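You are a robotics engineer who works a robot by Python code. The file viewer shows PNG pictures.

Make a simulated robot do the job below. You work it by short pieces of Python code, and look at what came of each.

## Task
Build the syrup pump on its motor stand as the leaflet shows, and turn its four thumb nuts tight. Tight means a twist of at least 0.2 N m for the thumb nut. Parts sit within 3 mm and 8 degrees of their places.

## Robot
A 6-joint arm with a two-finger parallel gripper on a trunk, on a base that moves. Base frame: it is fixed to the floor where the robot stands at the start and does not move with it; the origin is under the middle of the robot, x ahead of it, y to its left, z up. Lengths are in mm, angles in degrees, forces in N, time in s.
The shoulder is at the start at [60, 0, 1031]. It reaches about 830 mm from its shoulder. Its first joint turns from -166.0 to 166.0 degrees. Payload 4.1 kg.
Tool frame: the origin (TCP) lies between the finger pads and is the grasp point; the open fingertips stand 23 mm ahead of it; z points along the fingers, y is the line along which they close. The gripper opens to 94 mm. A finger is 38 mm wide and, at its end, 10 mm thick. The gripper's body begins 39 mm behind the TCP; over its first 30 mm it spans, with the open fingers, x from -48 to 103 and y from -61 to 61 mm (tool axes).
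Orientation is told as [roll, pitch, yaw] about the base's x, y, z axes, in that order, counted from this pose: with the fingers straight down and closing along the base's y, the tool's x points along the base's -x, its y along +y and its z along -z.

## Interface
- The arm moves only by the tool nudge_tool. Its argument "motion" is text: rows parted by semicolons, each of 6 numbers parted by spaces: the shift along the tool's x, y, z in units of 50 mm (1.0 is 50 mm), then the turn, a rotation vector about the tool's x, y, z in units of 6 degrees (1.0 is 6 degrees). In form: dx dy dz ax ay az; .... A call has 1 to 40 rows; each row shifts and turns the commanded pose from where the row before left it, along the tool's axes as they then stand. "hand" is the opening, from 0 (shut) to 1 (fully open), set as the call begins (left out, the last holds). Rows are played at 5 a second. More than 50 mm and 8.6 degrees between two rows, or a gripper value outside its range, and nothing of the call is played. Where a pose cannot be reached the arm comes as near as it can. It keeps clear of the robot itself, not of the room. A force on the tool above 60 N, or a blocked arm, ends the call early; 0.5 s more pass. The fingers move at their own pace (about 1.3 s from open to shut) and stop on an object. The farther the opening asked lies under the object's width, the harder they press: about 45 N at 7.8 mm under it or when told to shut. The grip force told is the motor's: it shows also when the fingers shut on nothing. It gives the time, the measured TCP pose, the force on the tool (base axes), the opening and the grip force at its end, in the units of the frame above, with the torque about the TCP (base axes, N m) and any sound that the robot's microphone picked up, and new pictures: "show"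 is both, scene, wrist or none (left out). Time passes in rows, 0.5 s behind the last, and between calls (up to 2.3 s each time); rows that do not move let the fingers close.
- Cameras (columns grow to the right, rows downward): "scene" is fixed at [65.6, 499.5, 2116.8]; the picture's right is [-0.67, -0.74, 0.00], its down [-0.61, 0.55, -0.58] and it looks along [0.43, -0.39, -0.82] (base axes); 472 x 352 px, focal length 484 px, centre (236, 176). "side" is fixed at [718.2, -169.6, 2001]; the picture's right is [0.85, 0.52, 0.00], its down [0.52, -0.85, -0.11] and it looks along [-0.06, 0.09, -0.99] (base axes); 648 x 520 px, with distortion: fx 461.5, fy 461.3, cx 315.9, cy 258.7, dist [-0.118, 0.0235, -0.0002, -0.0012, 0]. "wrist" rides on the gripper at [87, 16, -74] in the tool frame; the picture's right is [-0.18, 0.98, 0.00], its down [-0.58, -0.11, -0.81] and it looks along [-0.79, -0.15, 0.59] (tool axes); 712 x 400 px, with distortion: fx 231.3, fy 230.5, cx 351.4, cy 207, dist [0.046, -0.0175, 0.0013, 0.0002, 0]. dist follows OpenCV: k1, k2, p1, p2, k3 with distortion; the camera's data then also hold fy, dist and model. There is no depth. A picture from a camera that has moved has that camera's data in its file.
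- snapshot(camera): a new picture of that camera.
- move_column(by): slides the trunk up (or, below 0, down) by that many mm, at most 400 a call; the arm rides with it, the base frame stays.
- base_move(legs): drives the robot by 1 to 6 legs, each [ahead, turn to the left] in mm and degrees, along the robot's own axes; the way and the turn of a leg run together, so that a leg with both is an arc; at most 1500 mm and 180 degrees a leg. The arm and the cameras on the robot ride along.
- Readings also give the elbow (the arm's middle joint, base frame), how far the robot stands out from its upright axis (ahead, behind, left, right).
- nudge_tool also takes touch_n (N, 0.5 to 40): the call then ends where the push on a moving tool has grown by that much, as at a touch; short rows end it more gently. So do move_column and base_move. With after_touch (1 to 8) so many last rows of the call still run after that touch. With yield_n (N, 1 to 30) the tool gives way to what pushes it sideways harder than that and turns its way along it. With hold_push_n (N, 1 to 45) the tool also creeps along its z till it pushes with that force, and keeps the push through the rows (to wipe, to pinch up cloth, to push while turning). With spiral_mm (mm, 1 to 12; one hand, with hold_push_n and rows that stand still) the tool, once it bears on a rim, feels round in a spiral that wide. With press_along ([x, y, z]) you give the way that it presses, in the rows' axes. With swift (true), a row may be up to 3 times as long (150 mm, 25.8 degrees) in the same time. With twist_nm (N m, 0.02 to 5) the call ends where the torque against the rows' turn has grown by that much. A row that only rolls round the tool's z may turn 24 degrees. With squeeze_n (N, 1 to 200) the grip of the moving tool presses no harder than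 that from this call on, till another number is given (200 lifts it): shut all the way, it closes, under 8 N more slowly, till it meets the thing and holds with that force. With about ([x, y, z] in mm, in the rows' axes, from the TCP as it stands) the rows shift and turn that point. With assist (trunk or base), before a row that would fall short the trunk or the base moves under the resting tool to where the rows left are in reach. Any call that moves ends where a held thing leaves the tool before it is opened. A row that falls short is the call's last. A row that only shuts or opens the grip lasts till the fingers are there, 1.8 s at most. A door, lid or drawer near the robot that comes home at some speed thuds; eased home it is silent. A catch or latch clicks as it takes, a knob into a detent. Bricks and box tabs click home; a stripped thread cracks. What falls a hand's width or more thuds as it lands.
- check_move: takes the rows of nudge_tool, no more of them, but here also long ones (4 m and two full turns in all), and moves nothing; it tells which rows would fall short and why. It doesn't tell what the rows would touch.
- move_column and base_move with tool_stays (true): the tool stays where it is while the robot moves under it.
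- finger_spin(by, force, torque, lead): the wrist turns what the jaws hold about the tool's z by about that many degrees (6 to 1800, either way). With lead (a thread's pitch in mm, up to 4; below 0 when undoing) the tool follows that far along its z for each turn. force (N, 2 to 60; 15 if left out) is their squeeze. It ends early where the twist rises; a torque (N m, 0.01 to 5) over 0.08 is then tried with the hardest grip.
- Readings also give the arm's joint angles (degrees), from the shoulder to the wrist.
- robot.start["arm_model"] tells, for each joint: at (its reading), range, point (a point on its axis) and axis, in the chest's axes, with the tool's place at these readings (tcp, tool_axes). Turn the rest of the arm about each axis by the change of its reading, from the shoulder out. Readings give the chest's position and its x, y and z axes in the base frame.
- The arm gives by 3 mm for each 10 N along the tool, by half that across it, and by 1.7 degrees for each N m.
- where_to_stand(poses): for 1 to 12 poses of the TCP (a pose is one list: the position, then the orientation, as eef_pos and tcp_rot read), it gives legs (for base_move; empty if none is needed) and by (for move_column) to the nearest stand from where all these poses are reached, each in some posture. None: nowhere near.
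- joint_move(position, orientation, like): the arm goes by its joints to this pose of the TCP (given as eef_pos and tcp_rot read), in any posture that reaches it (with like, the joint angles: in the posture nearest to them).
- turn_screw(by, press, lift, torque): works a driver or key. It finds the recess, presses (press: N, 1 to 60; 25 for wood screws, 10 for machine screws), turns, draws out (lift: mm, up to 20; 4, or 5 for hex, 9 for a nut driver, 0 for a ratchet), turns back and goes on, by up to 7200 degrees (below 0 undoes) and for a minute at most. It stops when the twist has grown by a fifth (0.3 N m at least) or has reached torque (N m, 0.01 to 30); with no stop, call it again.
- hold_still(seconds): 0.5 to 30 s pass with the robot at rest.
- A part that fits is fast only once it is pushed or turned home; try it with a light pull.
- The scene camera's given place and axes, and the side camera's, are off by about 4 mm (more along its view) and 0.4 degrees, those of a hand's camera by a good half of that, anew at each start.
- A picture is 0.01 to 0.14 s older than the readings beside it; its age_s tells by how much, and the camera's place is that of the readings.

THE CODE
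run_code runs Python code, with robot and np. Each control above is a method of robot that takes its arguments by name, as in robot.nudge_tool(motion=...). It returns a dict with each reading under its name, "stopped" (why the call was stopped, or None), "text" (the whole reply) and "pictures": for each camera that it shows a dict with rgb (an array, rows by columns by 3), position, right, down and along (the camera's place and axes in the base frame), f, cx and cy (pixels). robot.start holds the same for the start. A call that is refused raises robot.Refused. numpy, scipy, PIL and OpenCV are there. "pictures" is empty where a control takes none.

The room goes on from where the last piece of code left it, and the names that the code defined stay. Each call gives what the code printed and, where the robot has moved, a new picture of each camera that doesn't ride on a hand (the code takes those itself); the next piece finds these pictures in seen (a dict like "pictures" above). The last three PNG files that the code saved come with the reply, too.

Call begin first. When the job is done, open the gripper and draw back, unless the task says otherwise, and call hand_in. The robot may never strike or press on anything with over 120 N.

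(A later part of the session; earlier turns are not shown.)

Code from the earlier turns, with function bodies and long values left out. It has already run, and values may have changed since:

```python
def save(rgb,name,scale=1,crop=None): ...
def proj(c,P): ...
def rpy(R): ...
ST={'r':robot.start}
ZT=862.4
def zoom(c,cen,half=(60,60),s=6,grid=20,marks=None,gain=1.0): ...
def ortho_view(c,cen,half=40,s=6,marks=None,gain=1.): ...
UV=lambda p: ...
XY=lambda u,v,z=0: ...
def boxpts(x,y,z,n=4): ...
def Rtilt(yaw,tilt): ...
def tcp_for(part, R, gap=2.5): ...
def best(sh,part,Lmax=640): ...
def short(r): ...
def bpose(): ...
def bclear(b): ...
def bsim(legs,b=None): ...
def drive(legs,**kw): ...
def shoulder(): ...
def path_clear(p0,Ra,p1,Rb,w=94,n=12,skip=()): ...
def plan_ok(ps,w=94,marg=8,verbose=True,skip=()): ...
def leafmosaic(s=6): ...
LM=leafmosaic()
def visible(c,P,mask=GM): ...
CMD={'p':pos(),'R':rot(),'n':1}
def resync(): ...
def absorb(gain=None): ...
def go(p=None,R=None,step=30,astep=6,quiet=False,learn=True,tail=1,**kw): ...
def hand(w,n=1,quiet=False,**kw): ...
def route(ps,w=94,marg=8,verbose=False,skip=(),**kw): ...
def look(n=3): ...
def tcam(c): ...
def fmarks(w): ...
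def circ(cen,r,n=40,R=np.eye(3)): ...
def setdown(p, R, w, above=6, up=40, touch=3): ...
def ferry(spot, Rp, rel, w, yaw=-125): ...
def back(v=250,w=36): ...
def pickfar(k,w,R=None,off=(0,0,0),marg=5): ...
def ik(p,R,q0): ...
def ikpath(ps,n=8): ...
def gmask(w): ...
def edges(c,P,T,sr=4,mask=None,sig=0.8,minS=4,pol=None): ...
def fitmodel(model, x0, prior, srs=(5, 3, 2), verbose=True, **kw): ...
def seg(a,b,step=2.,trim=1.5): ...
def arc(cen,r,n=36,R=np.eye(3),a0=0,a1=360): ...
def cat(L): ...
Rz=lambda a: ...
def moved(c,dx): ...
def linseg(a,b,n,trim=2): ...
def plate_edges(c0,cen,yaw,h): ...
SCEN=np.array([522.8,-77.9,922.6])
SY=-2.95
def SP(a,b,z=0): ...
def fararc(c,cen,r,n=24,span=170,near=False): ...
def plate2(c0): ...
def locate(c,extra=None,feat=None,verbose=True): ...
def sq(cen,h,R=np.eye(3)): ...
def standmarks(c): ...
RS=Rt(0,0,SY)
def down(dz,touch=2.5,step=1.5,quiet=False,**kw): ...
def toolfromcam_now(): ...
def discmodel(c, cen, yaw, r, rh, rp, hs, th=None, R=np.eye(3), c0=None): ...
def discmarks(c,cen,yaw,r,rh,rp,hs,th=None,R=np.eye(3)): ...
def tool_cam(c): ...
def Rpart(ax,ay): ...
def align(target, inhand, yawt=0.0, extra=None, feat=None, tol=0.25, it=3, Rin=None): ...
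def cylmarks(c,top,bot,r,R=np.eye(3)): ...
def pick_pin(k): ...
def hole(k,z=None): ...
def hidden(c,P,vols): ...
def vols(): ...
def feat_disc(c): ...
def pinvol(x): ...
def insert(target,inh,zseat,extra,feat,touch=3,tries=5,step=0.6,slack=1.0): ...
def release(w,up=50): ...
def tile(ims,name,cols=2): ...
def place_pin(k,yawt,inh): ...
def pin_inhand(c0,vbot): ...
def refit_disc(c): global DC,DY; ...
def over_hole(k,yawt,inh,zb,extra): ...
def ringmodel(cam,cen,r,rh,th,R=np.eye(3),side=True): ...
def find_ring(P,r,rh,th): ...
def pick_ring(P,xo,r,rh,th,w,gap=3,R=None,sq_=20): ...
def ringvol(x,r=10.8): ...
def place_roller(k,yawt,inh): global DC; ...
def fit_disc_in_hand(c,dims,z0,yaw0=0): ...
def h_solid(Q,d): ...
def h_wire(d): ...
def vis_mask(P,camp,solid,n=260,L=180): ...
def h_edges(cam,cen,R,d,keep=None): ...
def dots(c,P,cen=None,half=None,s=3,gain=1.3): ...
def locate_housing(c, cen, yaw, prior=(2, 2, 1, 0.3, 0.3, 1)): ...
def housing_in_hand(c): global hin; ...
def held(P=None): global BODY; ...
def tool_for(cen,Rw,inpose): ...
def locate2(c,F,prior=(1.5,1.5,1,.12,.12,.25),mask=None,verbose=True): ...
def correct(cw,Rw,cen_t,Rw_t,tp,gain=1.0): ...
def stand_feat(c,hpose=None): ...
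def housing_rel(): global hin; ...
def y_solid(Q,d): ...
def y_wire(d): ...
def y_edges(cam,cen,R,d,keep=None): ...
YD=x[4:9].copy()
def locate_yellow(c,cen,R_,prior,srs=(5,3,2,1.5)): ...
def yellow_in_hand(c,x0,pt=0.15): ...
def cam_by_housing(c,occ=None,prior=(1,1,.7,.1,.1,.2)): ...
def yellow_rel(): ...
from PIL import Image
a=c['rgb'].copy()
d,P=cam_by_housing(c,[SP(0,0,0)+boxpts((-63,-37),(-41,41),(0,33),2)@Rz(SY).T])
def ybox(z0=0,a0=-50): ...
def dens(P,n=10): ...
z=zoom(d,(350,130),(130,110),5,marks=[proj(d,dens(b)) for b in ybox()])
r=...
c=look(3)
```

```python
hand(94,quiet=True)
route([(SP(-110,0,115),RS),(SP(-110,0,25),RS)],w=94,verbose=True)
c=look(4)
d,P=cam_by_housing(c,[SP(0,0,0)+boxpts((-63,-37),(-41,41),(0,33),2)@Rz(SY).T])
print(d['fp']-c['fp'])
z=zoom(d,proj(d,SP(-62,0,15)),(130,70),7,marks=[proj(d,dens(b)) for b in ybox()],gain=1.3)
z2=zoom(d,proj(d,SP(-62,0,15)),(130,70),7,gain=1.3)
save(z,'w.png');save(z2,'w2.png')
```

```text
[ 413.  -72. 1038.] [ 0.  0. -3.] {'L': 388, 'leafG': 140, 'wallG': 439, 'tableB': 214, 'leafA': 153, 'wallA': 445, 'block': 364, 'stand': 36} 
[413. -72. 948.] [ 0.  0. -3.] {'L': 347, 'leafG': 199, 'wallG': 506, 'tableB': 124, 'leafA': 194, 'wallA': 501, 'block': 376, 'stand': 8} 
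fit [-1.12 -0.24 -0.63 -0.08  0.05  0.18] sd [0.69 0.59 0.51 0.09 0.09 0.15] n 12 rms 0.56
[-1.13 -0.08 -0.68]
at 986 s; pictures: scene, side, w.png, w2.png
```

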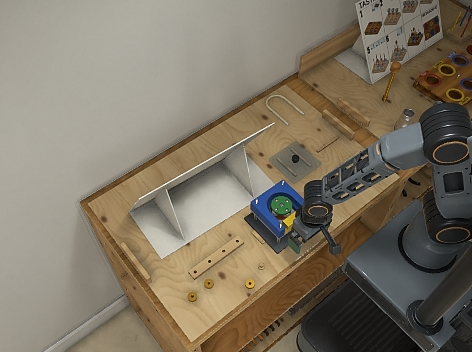

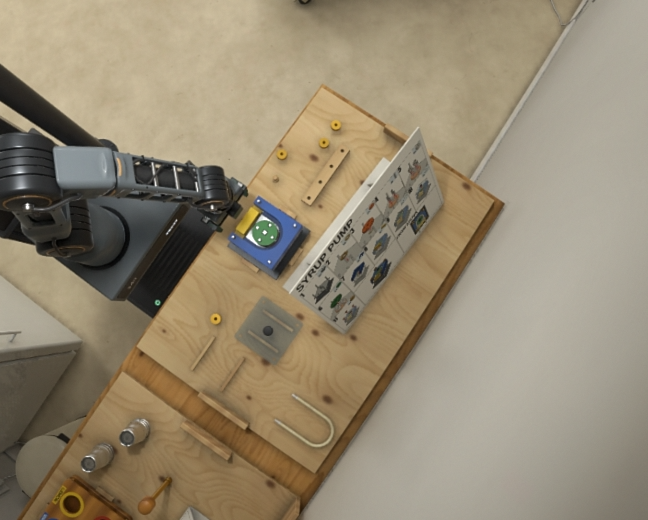

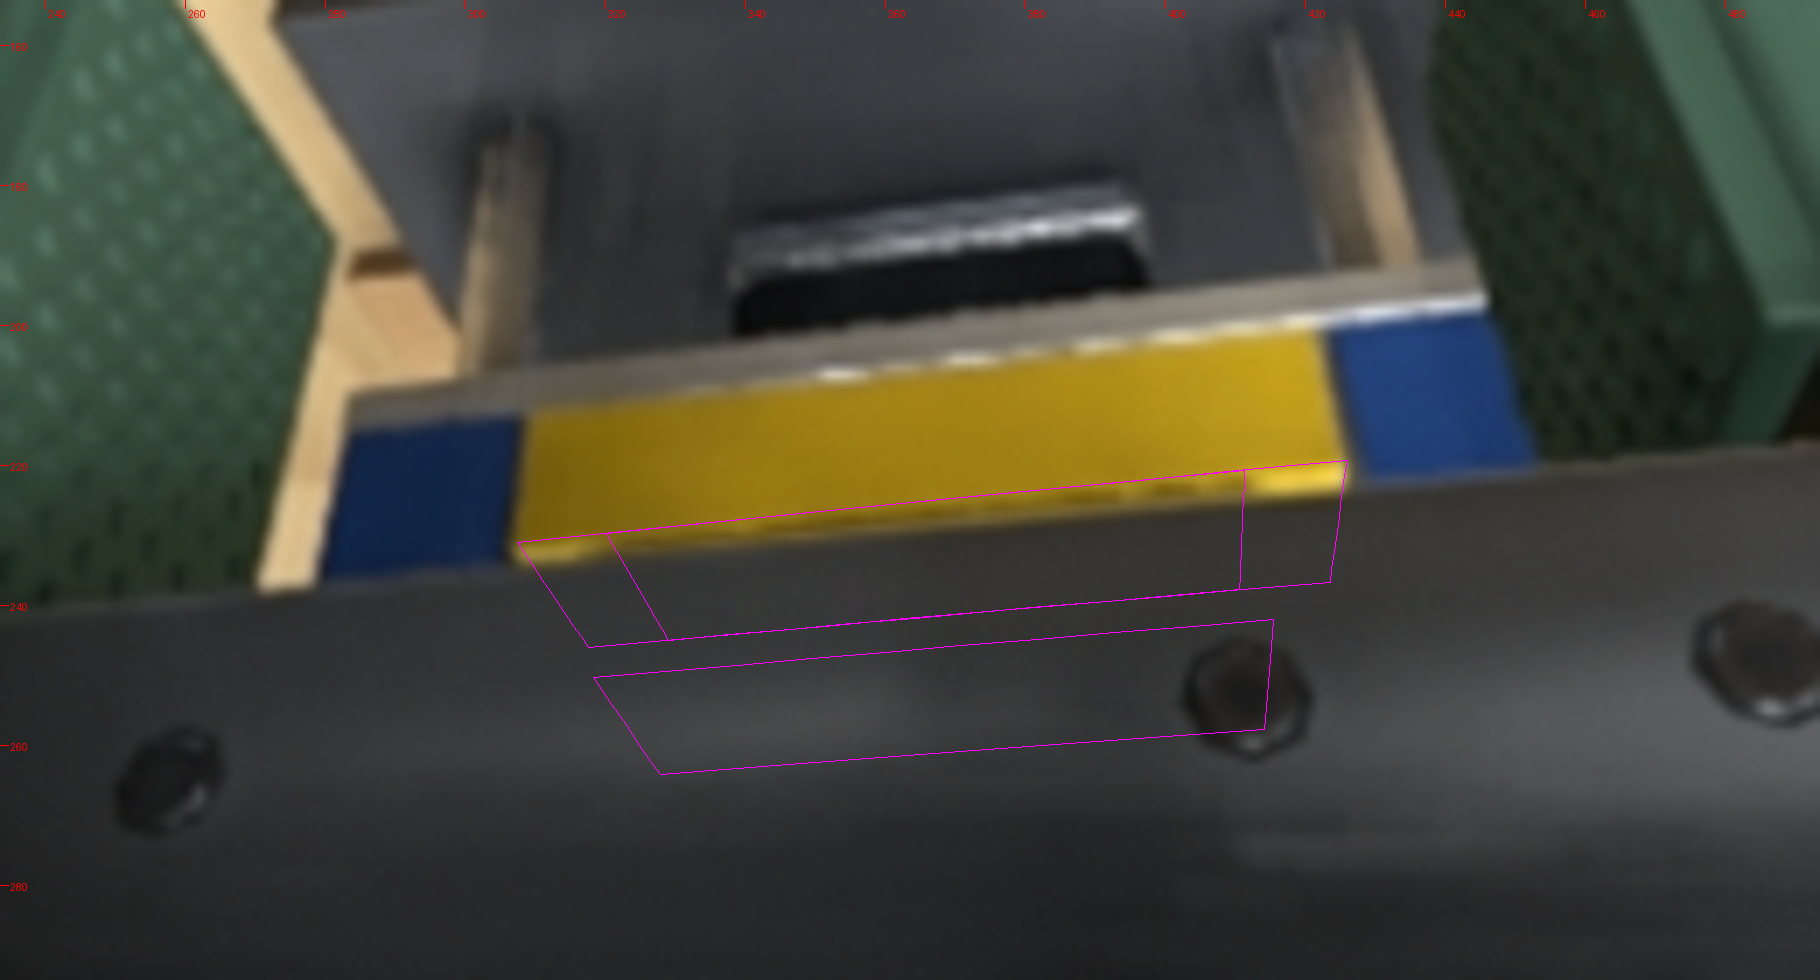

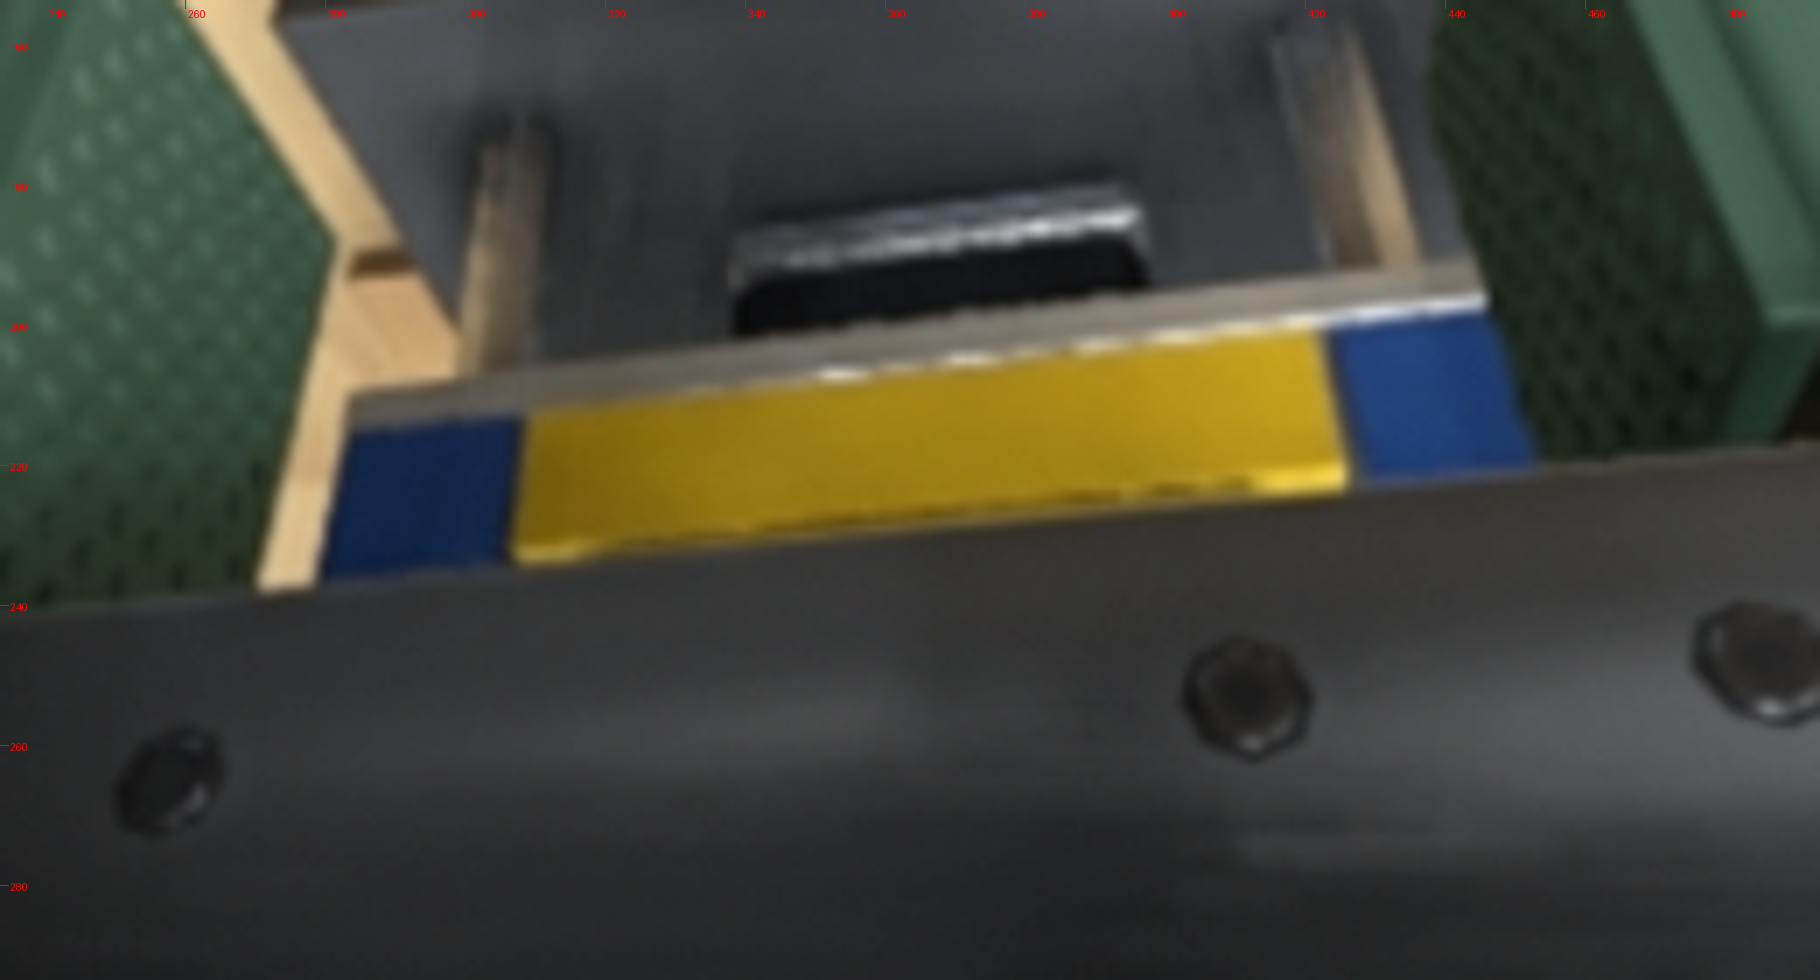

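```python
route([(SP(-110,0,70),RS),(SP(-70,0,100),RS)],w=94,marg=5)
c=look(4)
d,P=cam_by_housing(c,[SP(0,0,0)+boxpts((-63,-37),(-41,41),(0,33),2)@Rz(SY).T])
save(zoom(d,(356,130),(180,125),5,gain=1.3),'w.png')
print(np.asarray(LM).shape)
save(np.asarray(LM),'lm.png',min(1,1900/np.asarray(LM).shape[1]))
```

```text
fit [ 0.26 -0.63 -0.57 -0.04 -0.1   0.22] sd [0.21 0.29 0.22 0.08 0.07 0.06] n 121 rms 0.46
(1824, 2515, 3)
at 988 s; pictures: scene, side, w.png, lm.png
```

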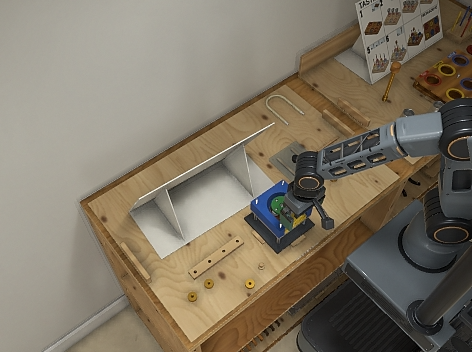

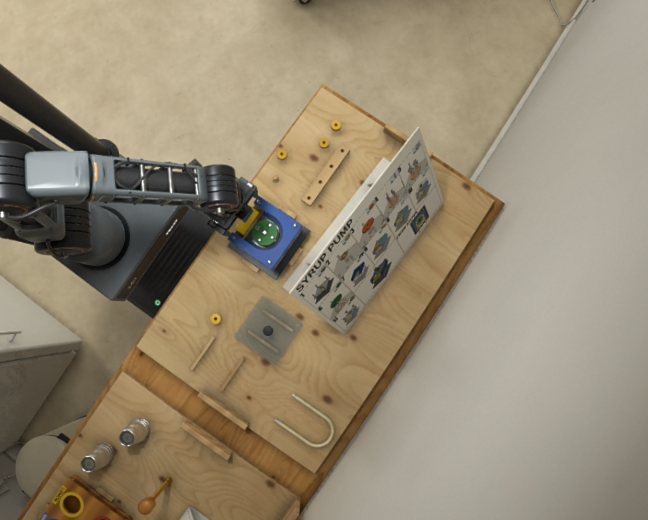

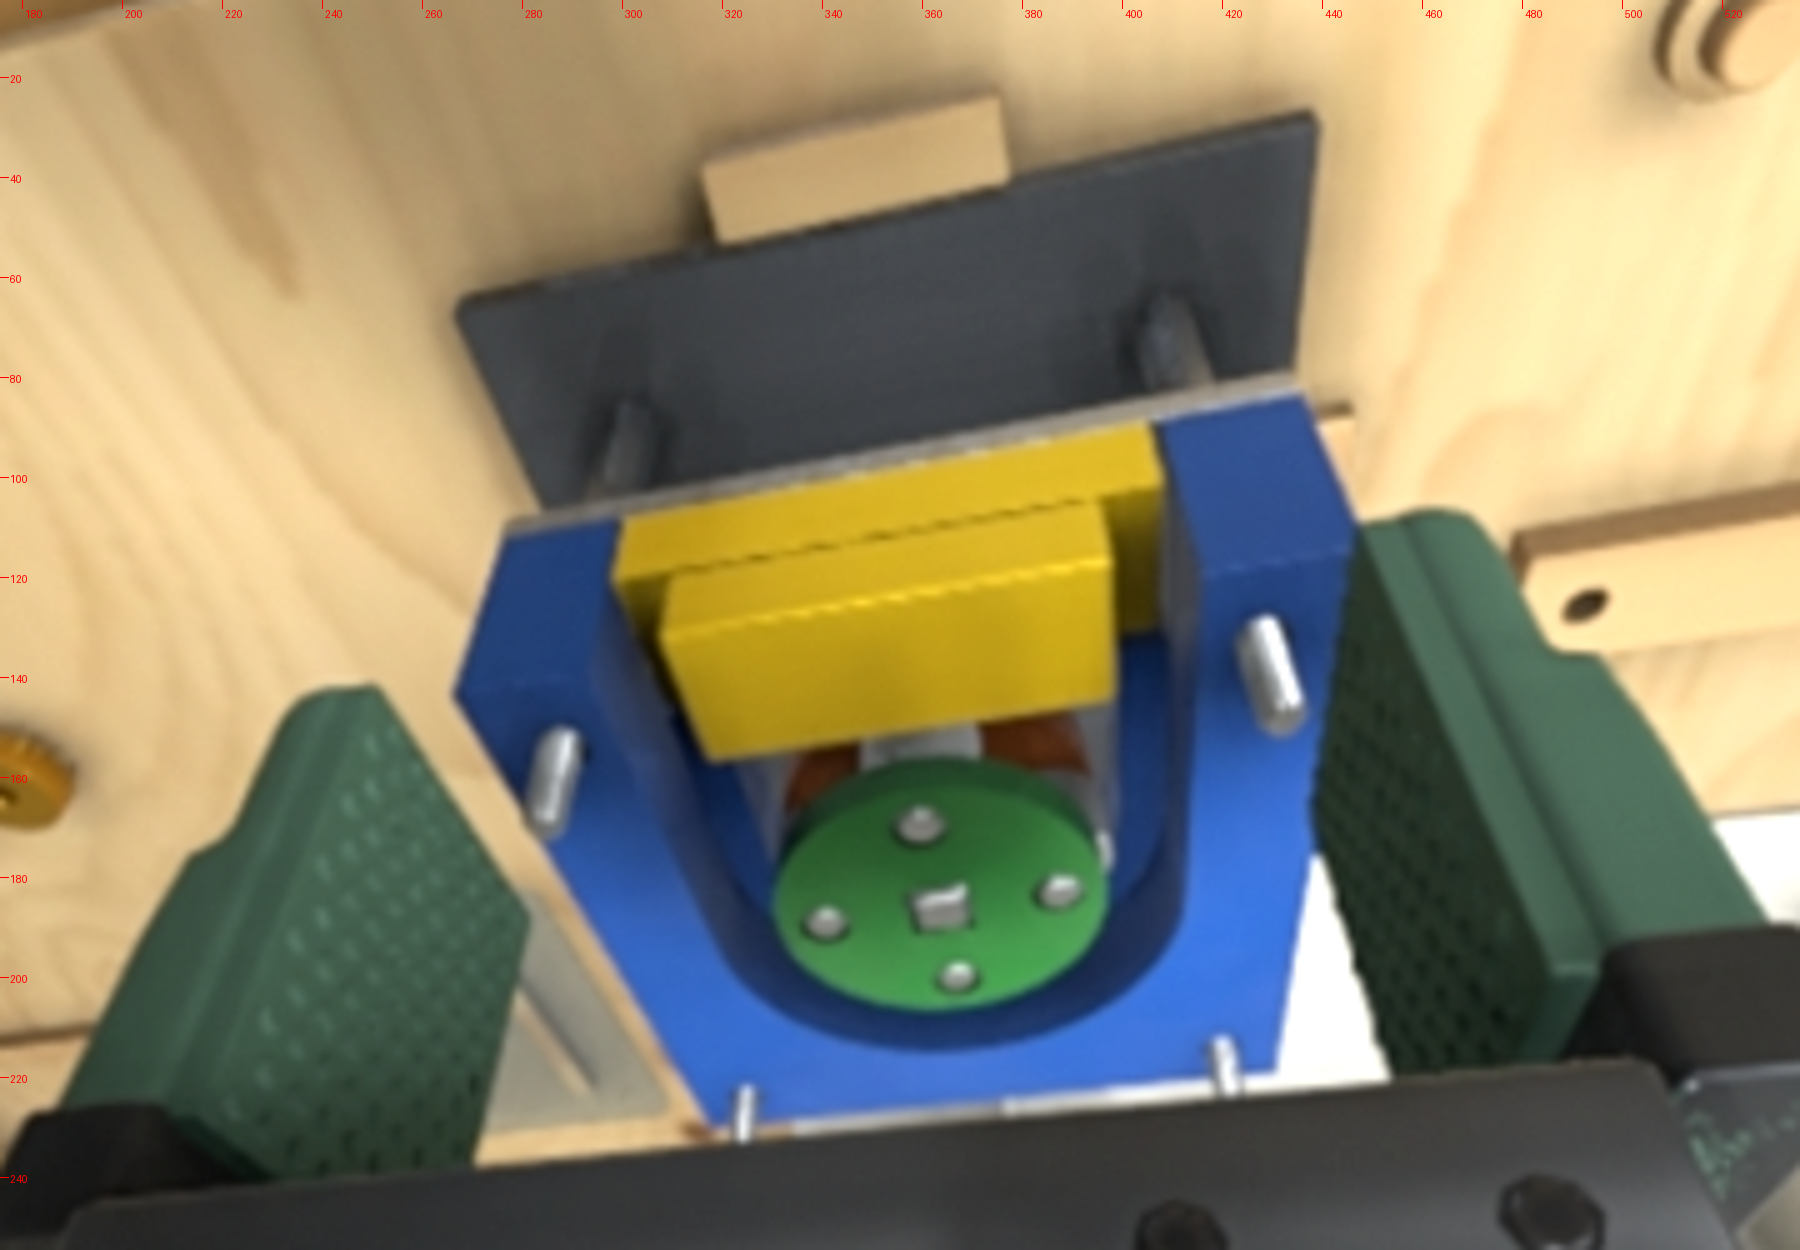

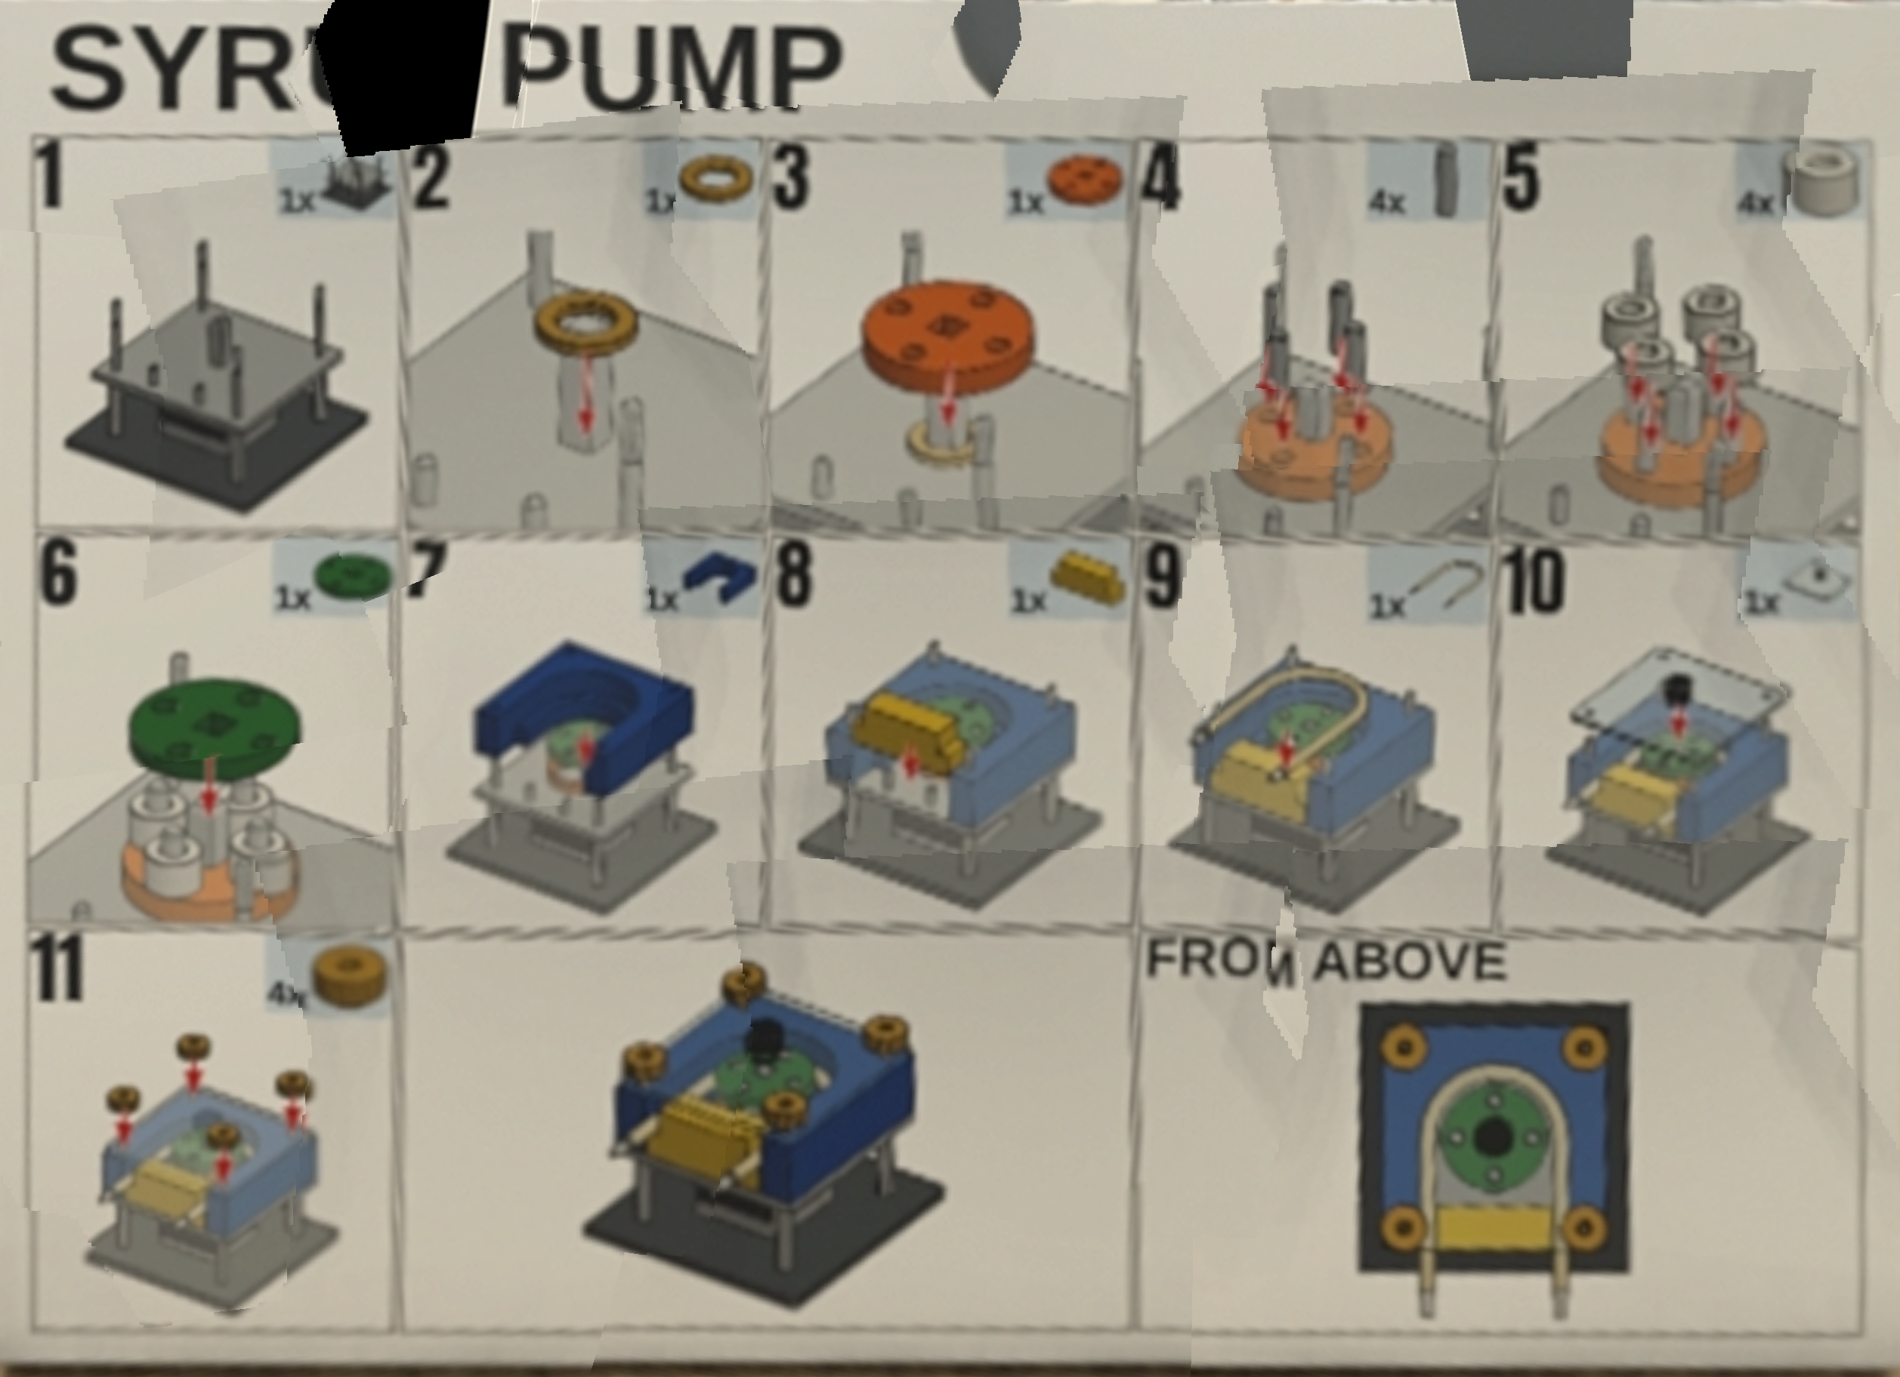

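```python
route([(SP(-70,0,115),RS),(XY(560,-300,1040),RS),(XY(790,-377,1000),RS)],w=94,verbose=True)
c1=look(4)
route([(XY(805,-377,940),RS)],w=94,verbose=True)
c2=look(4)
save(np.vstack([c1['rgb'],c2['rgb']]).clip(0,255),'w.png',2)
tile([ortho_view(c,XY(860,-377,ZT+4),100,4) for c in(c1,c2)],'o.png')
```

```text
[ 453.  -74. 1038.] [ 0.  0. -3.] {'L': 376, 'leafG': 159, 'wallG': 466, 'tableB': 197, 'leafA': 168, 'wallA': 461, 'block': 373, 'stand': 20} 
[ 544. -327. 1040.] [ 0.  0. -3.] {'L': 391, 'leafG': 103, 'wallG': 362, 'tableB': 214, 'leafA': 117, 'wallA': 358, 'block': 393, 'stand': 36} 
[ 770. -416. 1000.] [ 0.  0. -3.] {'L': 612, 'leafG': 132, 'wallG': 132, 'tableB': 176, 'leafA': 146, 'wallA': 128, 'block': 603, 'stand': 137} 
[ 785. -417.  940.] [ 0.  0. -3.] {'L': 621, 'leafG': 173, 'wallG': 117, 'tableB': 116, 'leafA': 173, 'wallA': 112, 'block': 664, 'stand': 229} 
at 996 s; pictures: scene, side, w.png, o.png
```

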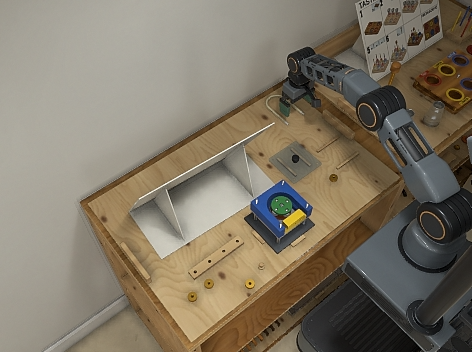

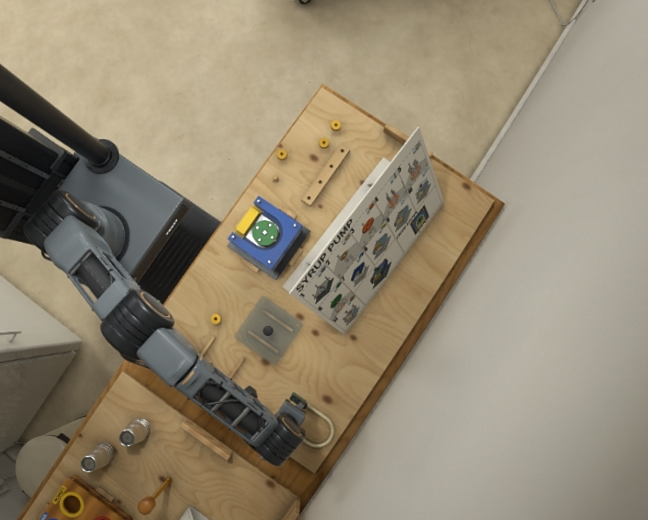

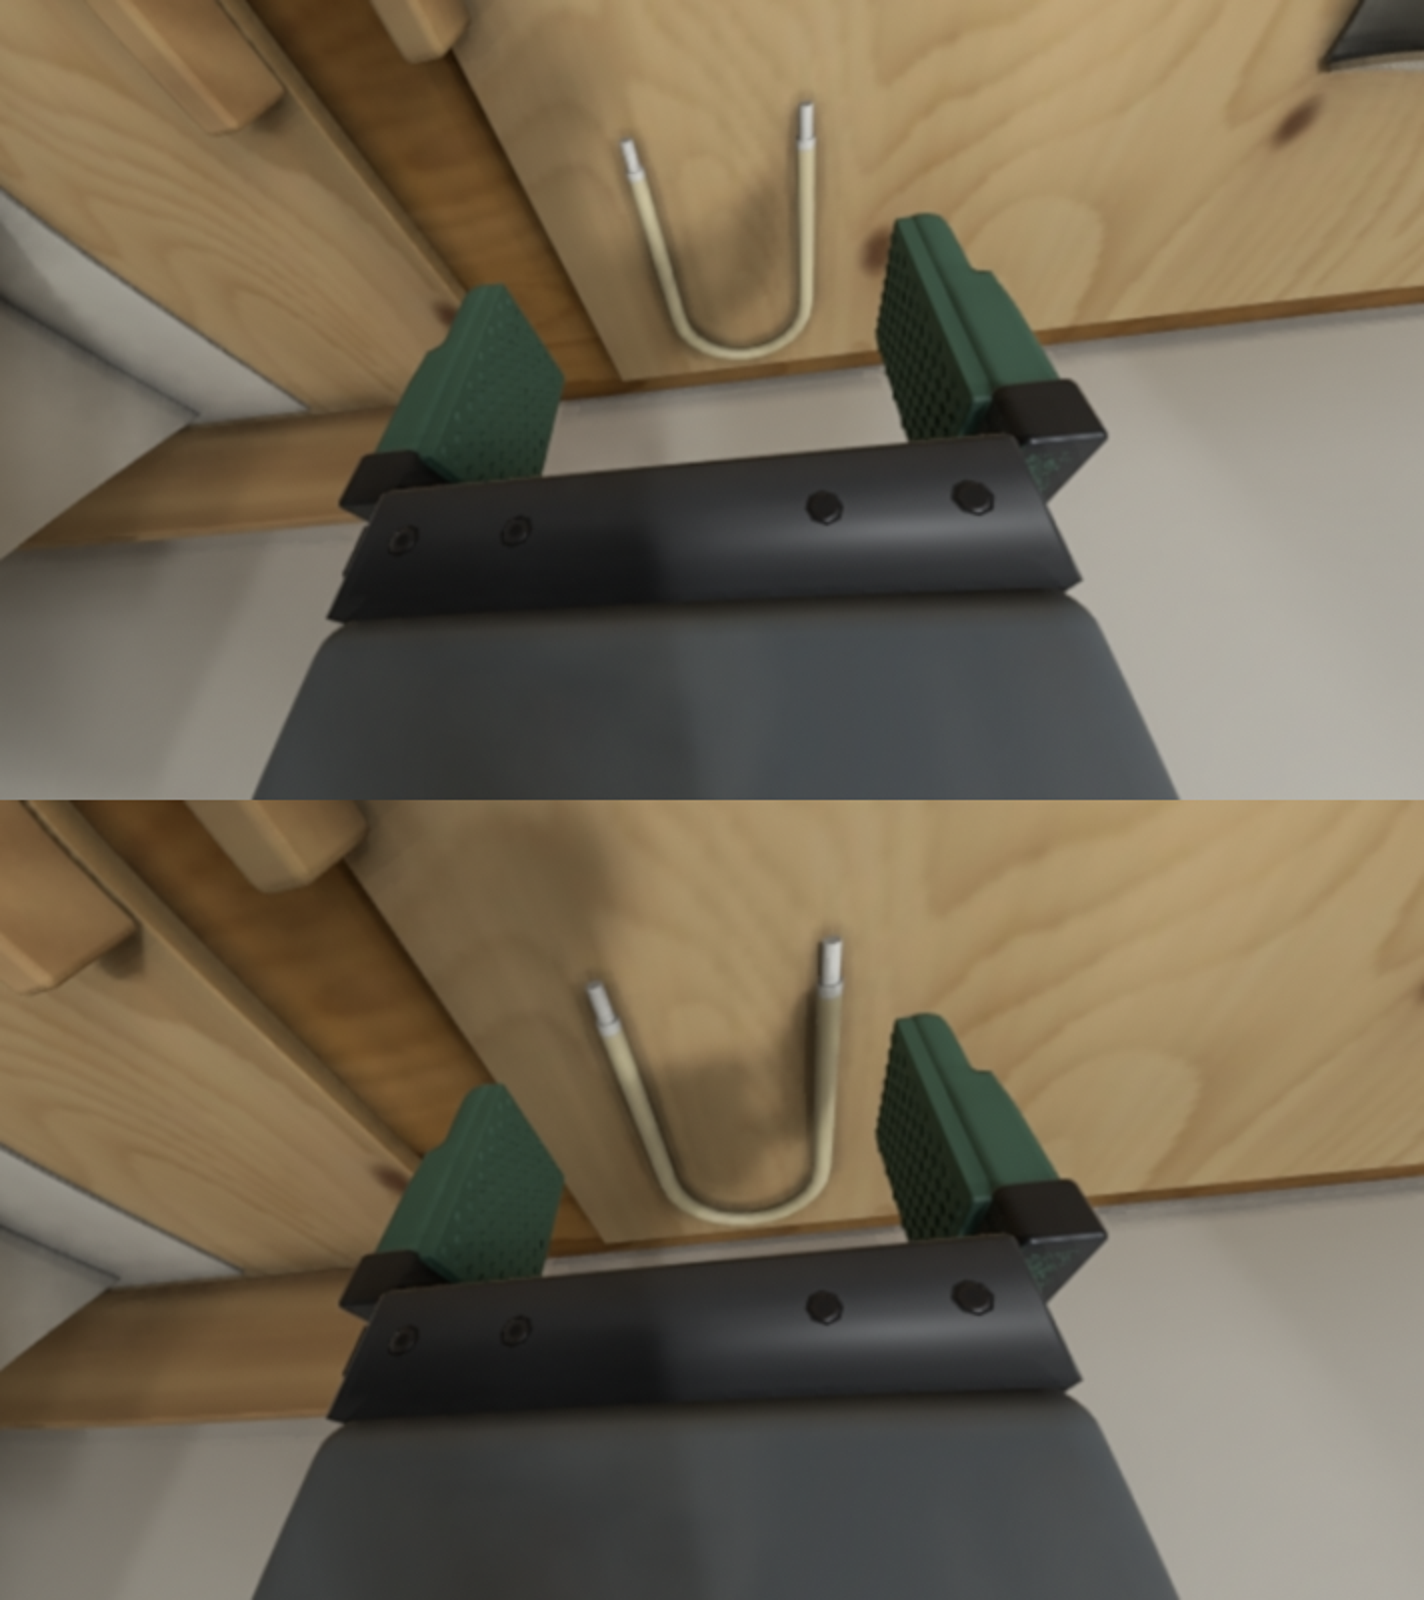

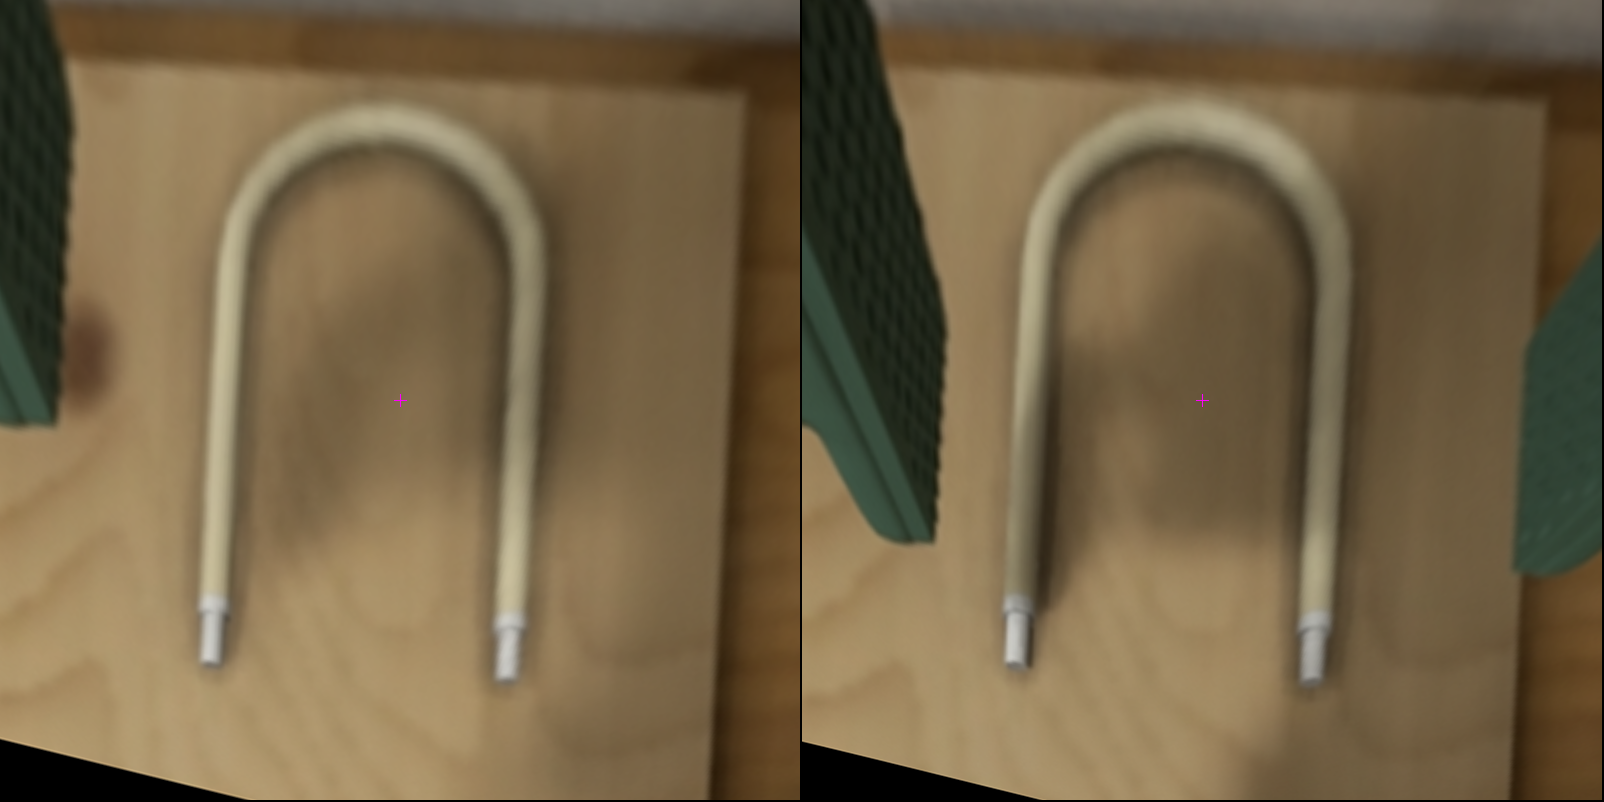

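```python
def tube_line(Rr,L,n=14):
    return cat([linseg((-L,Rr,0),(0,Rr,0),n),arc((0,0,0),Rr,n+4,a0=-85,a1=85),linseg((-L,-Rr,0),(0,-Rr,0),n)])
def tube_edges(cam,cen,R,Rr=37,r=4,L=85,Lt=101,ends=True):
    P,T=tube_line(Rr,L); P=cen+P@R.T;T=T@R.T
    V=P-cam['position'];N=np.cross(T,V);N/=np.linalg.norm(N,axis=1)[:,None]
    out=[(P+r*N,T),(P-r*N,T)]
    if ends:
        for sb in(-1,1):
            out.append((cen+np.array([[-Lt,sb*Rr+k,np.sqrt(9-k*k)] for k in(-1.2,-.4,.4,1.2)])@R.T,np.tile(R[:,1],(4,1))))
    return cat(out)
def tm(x,c): return tube_edges(c,np.r_[x[0],x[1],ZT+x[4]],Rz(x[2]),x[3],x[4],85,x[5])
p0=XY(860,-377,0)
x0=[p0[0]+32,p0[1]+4.5,-3,37,4,101]
for c in(c1,c2): c['_f']=c['rgb'].astype(np.float32)
x=fitmodel(lambda x:[(c,*tm(x,c),gmask(95)) for c in(c1,c2)],x0,[3,3,2,1,.5,3],srs=(3,2,1.5),minS=2)
TUBE=x.copy()
print(UV(np.r_[x[:2],0]))
```

```text
fit [ 873.72 -414.43   -3.2    37.38    3.04  101.94] sd [0.16 0.06 0.07 0.04 0.04 0.17] n 183 rms 0.76
(893.2, -370.5)
at 996 s; pictures: none, as the robot has not moved
```

```python
RTb=Rz(-3.2-SY)@RS
tc=np.r_[TUBE[:2],ZT+4]
pg=tc+Rz(-3.2)@np.array([-86,0,0]); pg[2]=ZT+23
off=c2['fp']-CMD['p'];print(off)
route([(pg-off*[1,1,0]+[0,0,20],RTb)],w=94,verbose=True)
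c=look(4); off=c['fp']-CMD['p'];print(off, c['fp']-pg)
x=fitmodel(lambda x:[(c,*tube_edges(c,np.r_[x[0],x[1],ZT+4],Rz(x[2]),37.2,3.2,85,102),gmask(95))],TUBE[:3],[3,3,2],srs=(3,2,1.5),minS=2)
print('tube centre in tool',c['fR'].T@(np.r_[x[:2],ZT+4]-c['fp']), rpy(c['fR']))
save(dots(c,tube_edges(c,np.r_[x[0],x[1],ZT+4],Rz(x[2]),37.2,4,85,102)[0],s=7),'w.png')
```

```text
[ 0.22  1.18 -0.95]
[ 788. -411.  905.] [ 0.  0. -3.] {'L': 621, 'leafG': 167, 'wallG': 115, 'tableB': 82, 'leafA': 165, 'wallA': 110, 'block': 659, 'stand': 220} 
[-0.32  0.58 -0.2 ] [-0.36 -0.56 19.68]
fit [ 872.46 -414.93   -3.42] sd [0.12 0.09 0.1 ] n 63 rms 1.07
tube centre in tool [-85.    -0.2   38.89] [-0.15 -0.14 -2.99]
at 997 s; pictures: scene, side, w.png
```

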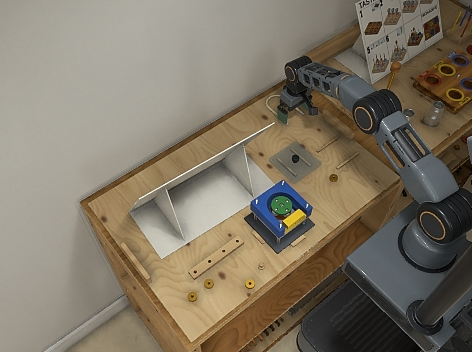

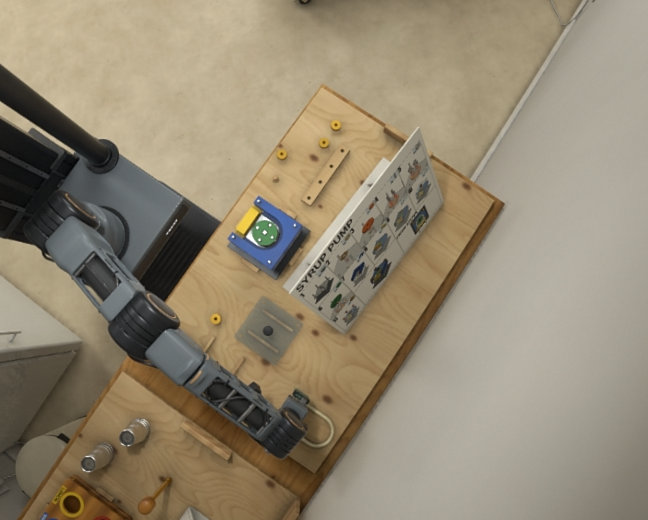

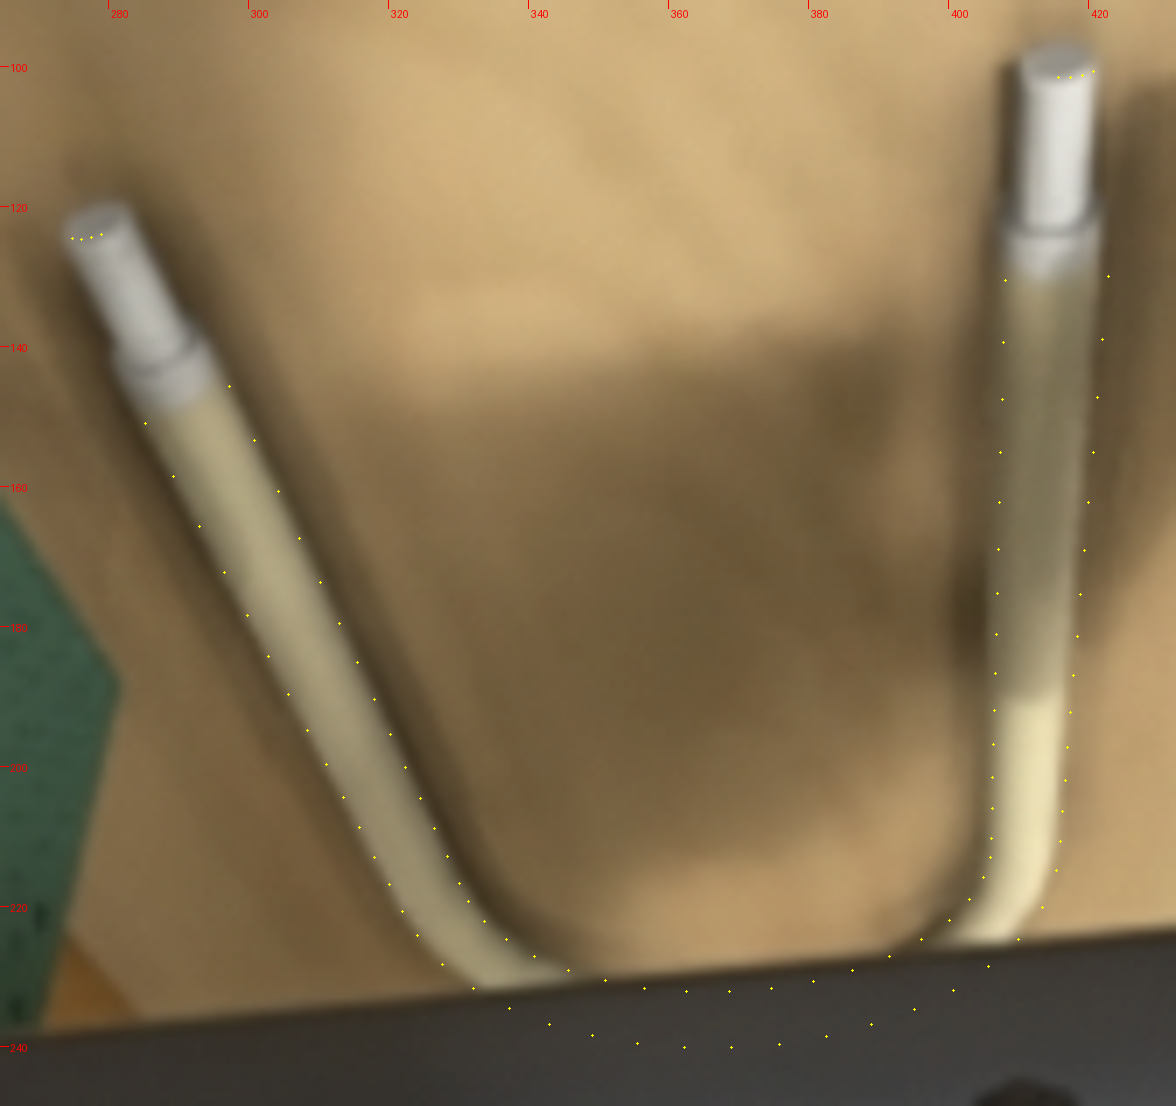

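```python
r=down(15,touch=3,step=3)
r=down(8,touch=2.5,step=0.7)
c=look(3);print('tip over table',c['fp'][2]-23-ZT,ST['r']['mean force'],CMD['p'][2]-23-ZT)
```

```text
down free  z 890.3 tip over plate -55.3 F [-0.8, 0.9, -0.1] M [-0.01, 0.0, -0.02] w 93.8 []
down TOUCH  z 885.2 tip over plate -60.4 F [-0.6, 0.2, 0.3] M [-0.01, 0.05, -0.03] w 93.6 []
tip over table -0.1366388298037009 [-0.17, -0.81, 0.64] -0.15779084789312492
at 1001 s; pictures: scene, side
```

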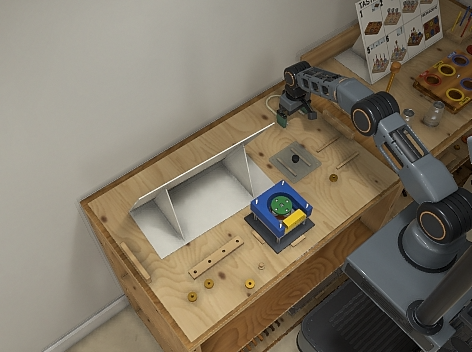

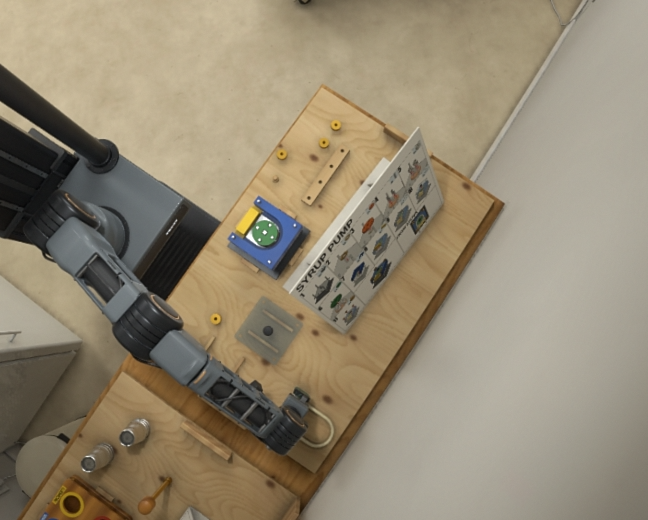

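```python
go(CMD['p']+[0,0,0.4],quiet=True,learn=False)
ca=look(3)
r=hand(74,n=4,squeeze_n=18)
cb=look(3)
tile([zoom(c,(350,175),(110,75),4,gain=1.3) for c in(ca,cb)],'w.png')
```

```text
t 1004.2 pos [788.4, -409.2, 885.9] rot [0.1, 0.2, -3.0] F [0.3, -0.4, -0.5] M [0.0, -0.04, -0.05] w 80.8 g 16.9 | stop: None ['mean force: [0.0, 0.01, 0.04]', "joints allow a turn about the tool's z of: [180.0, -160.0]"]
at 1005 s; pictures: scene, side, w.png
```

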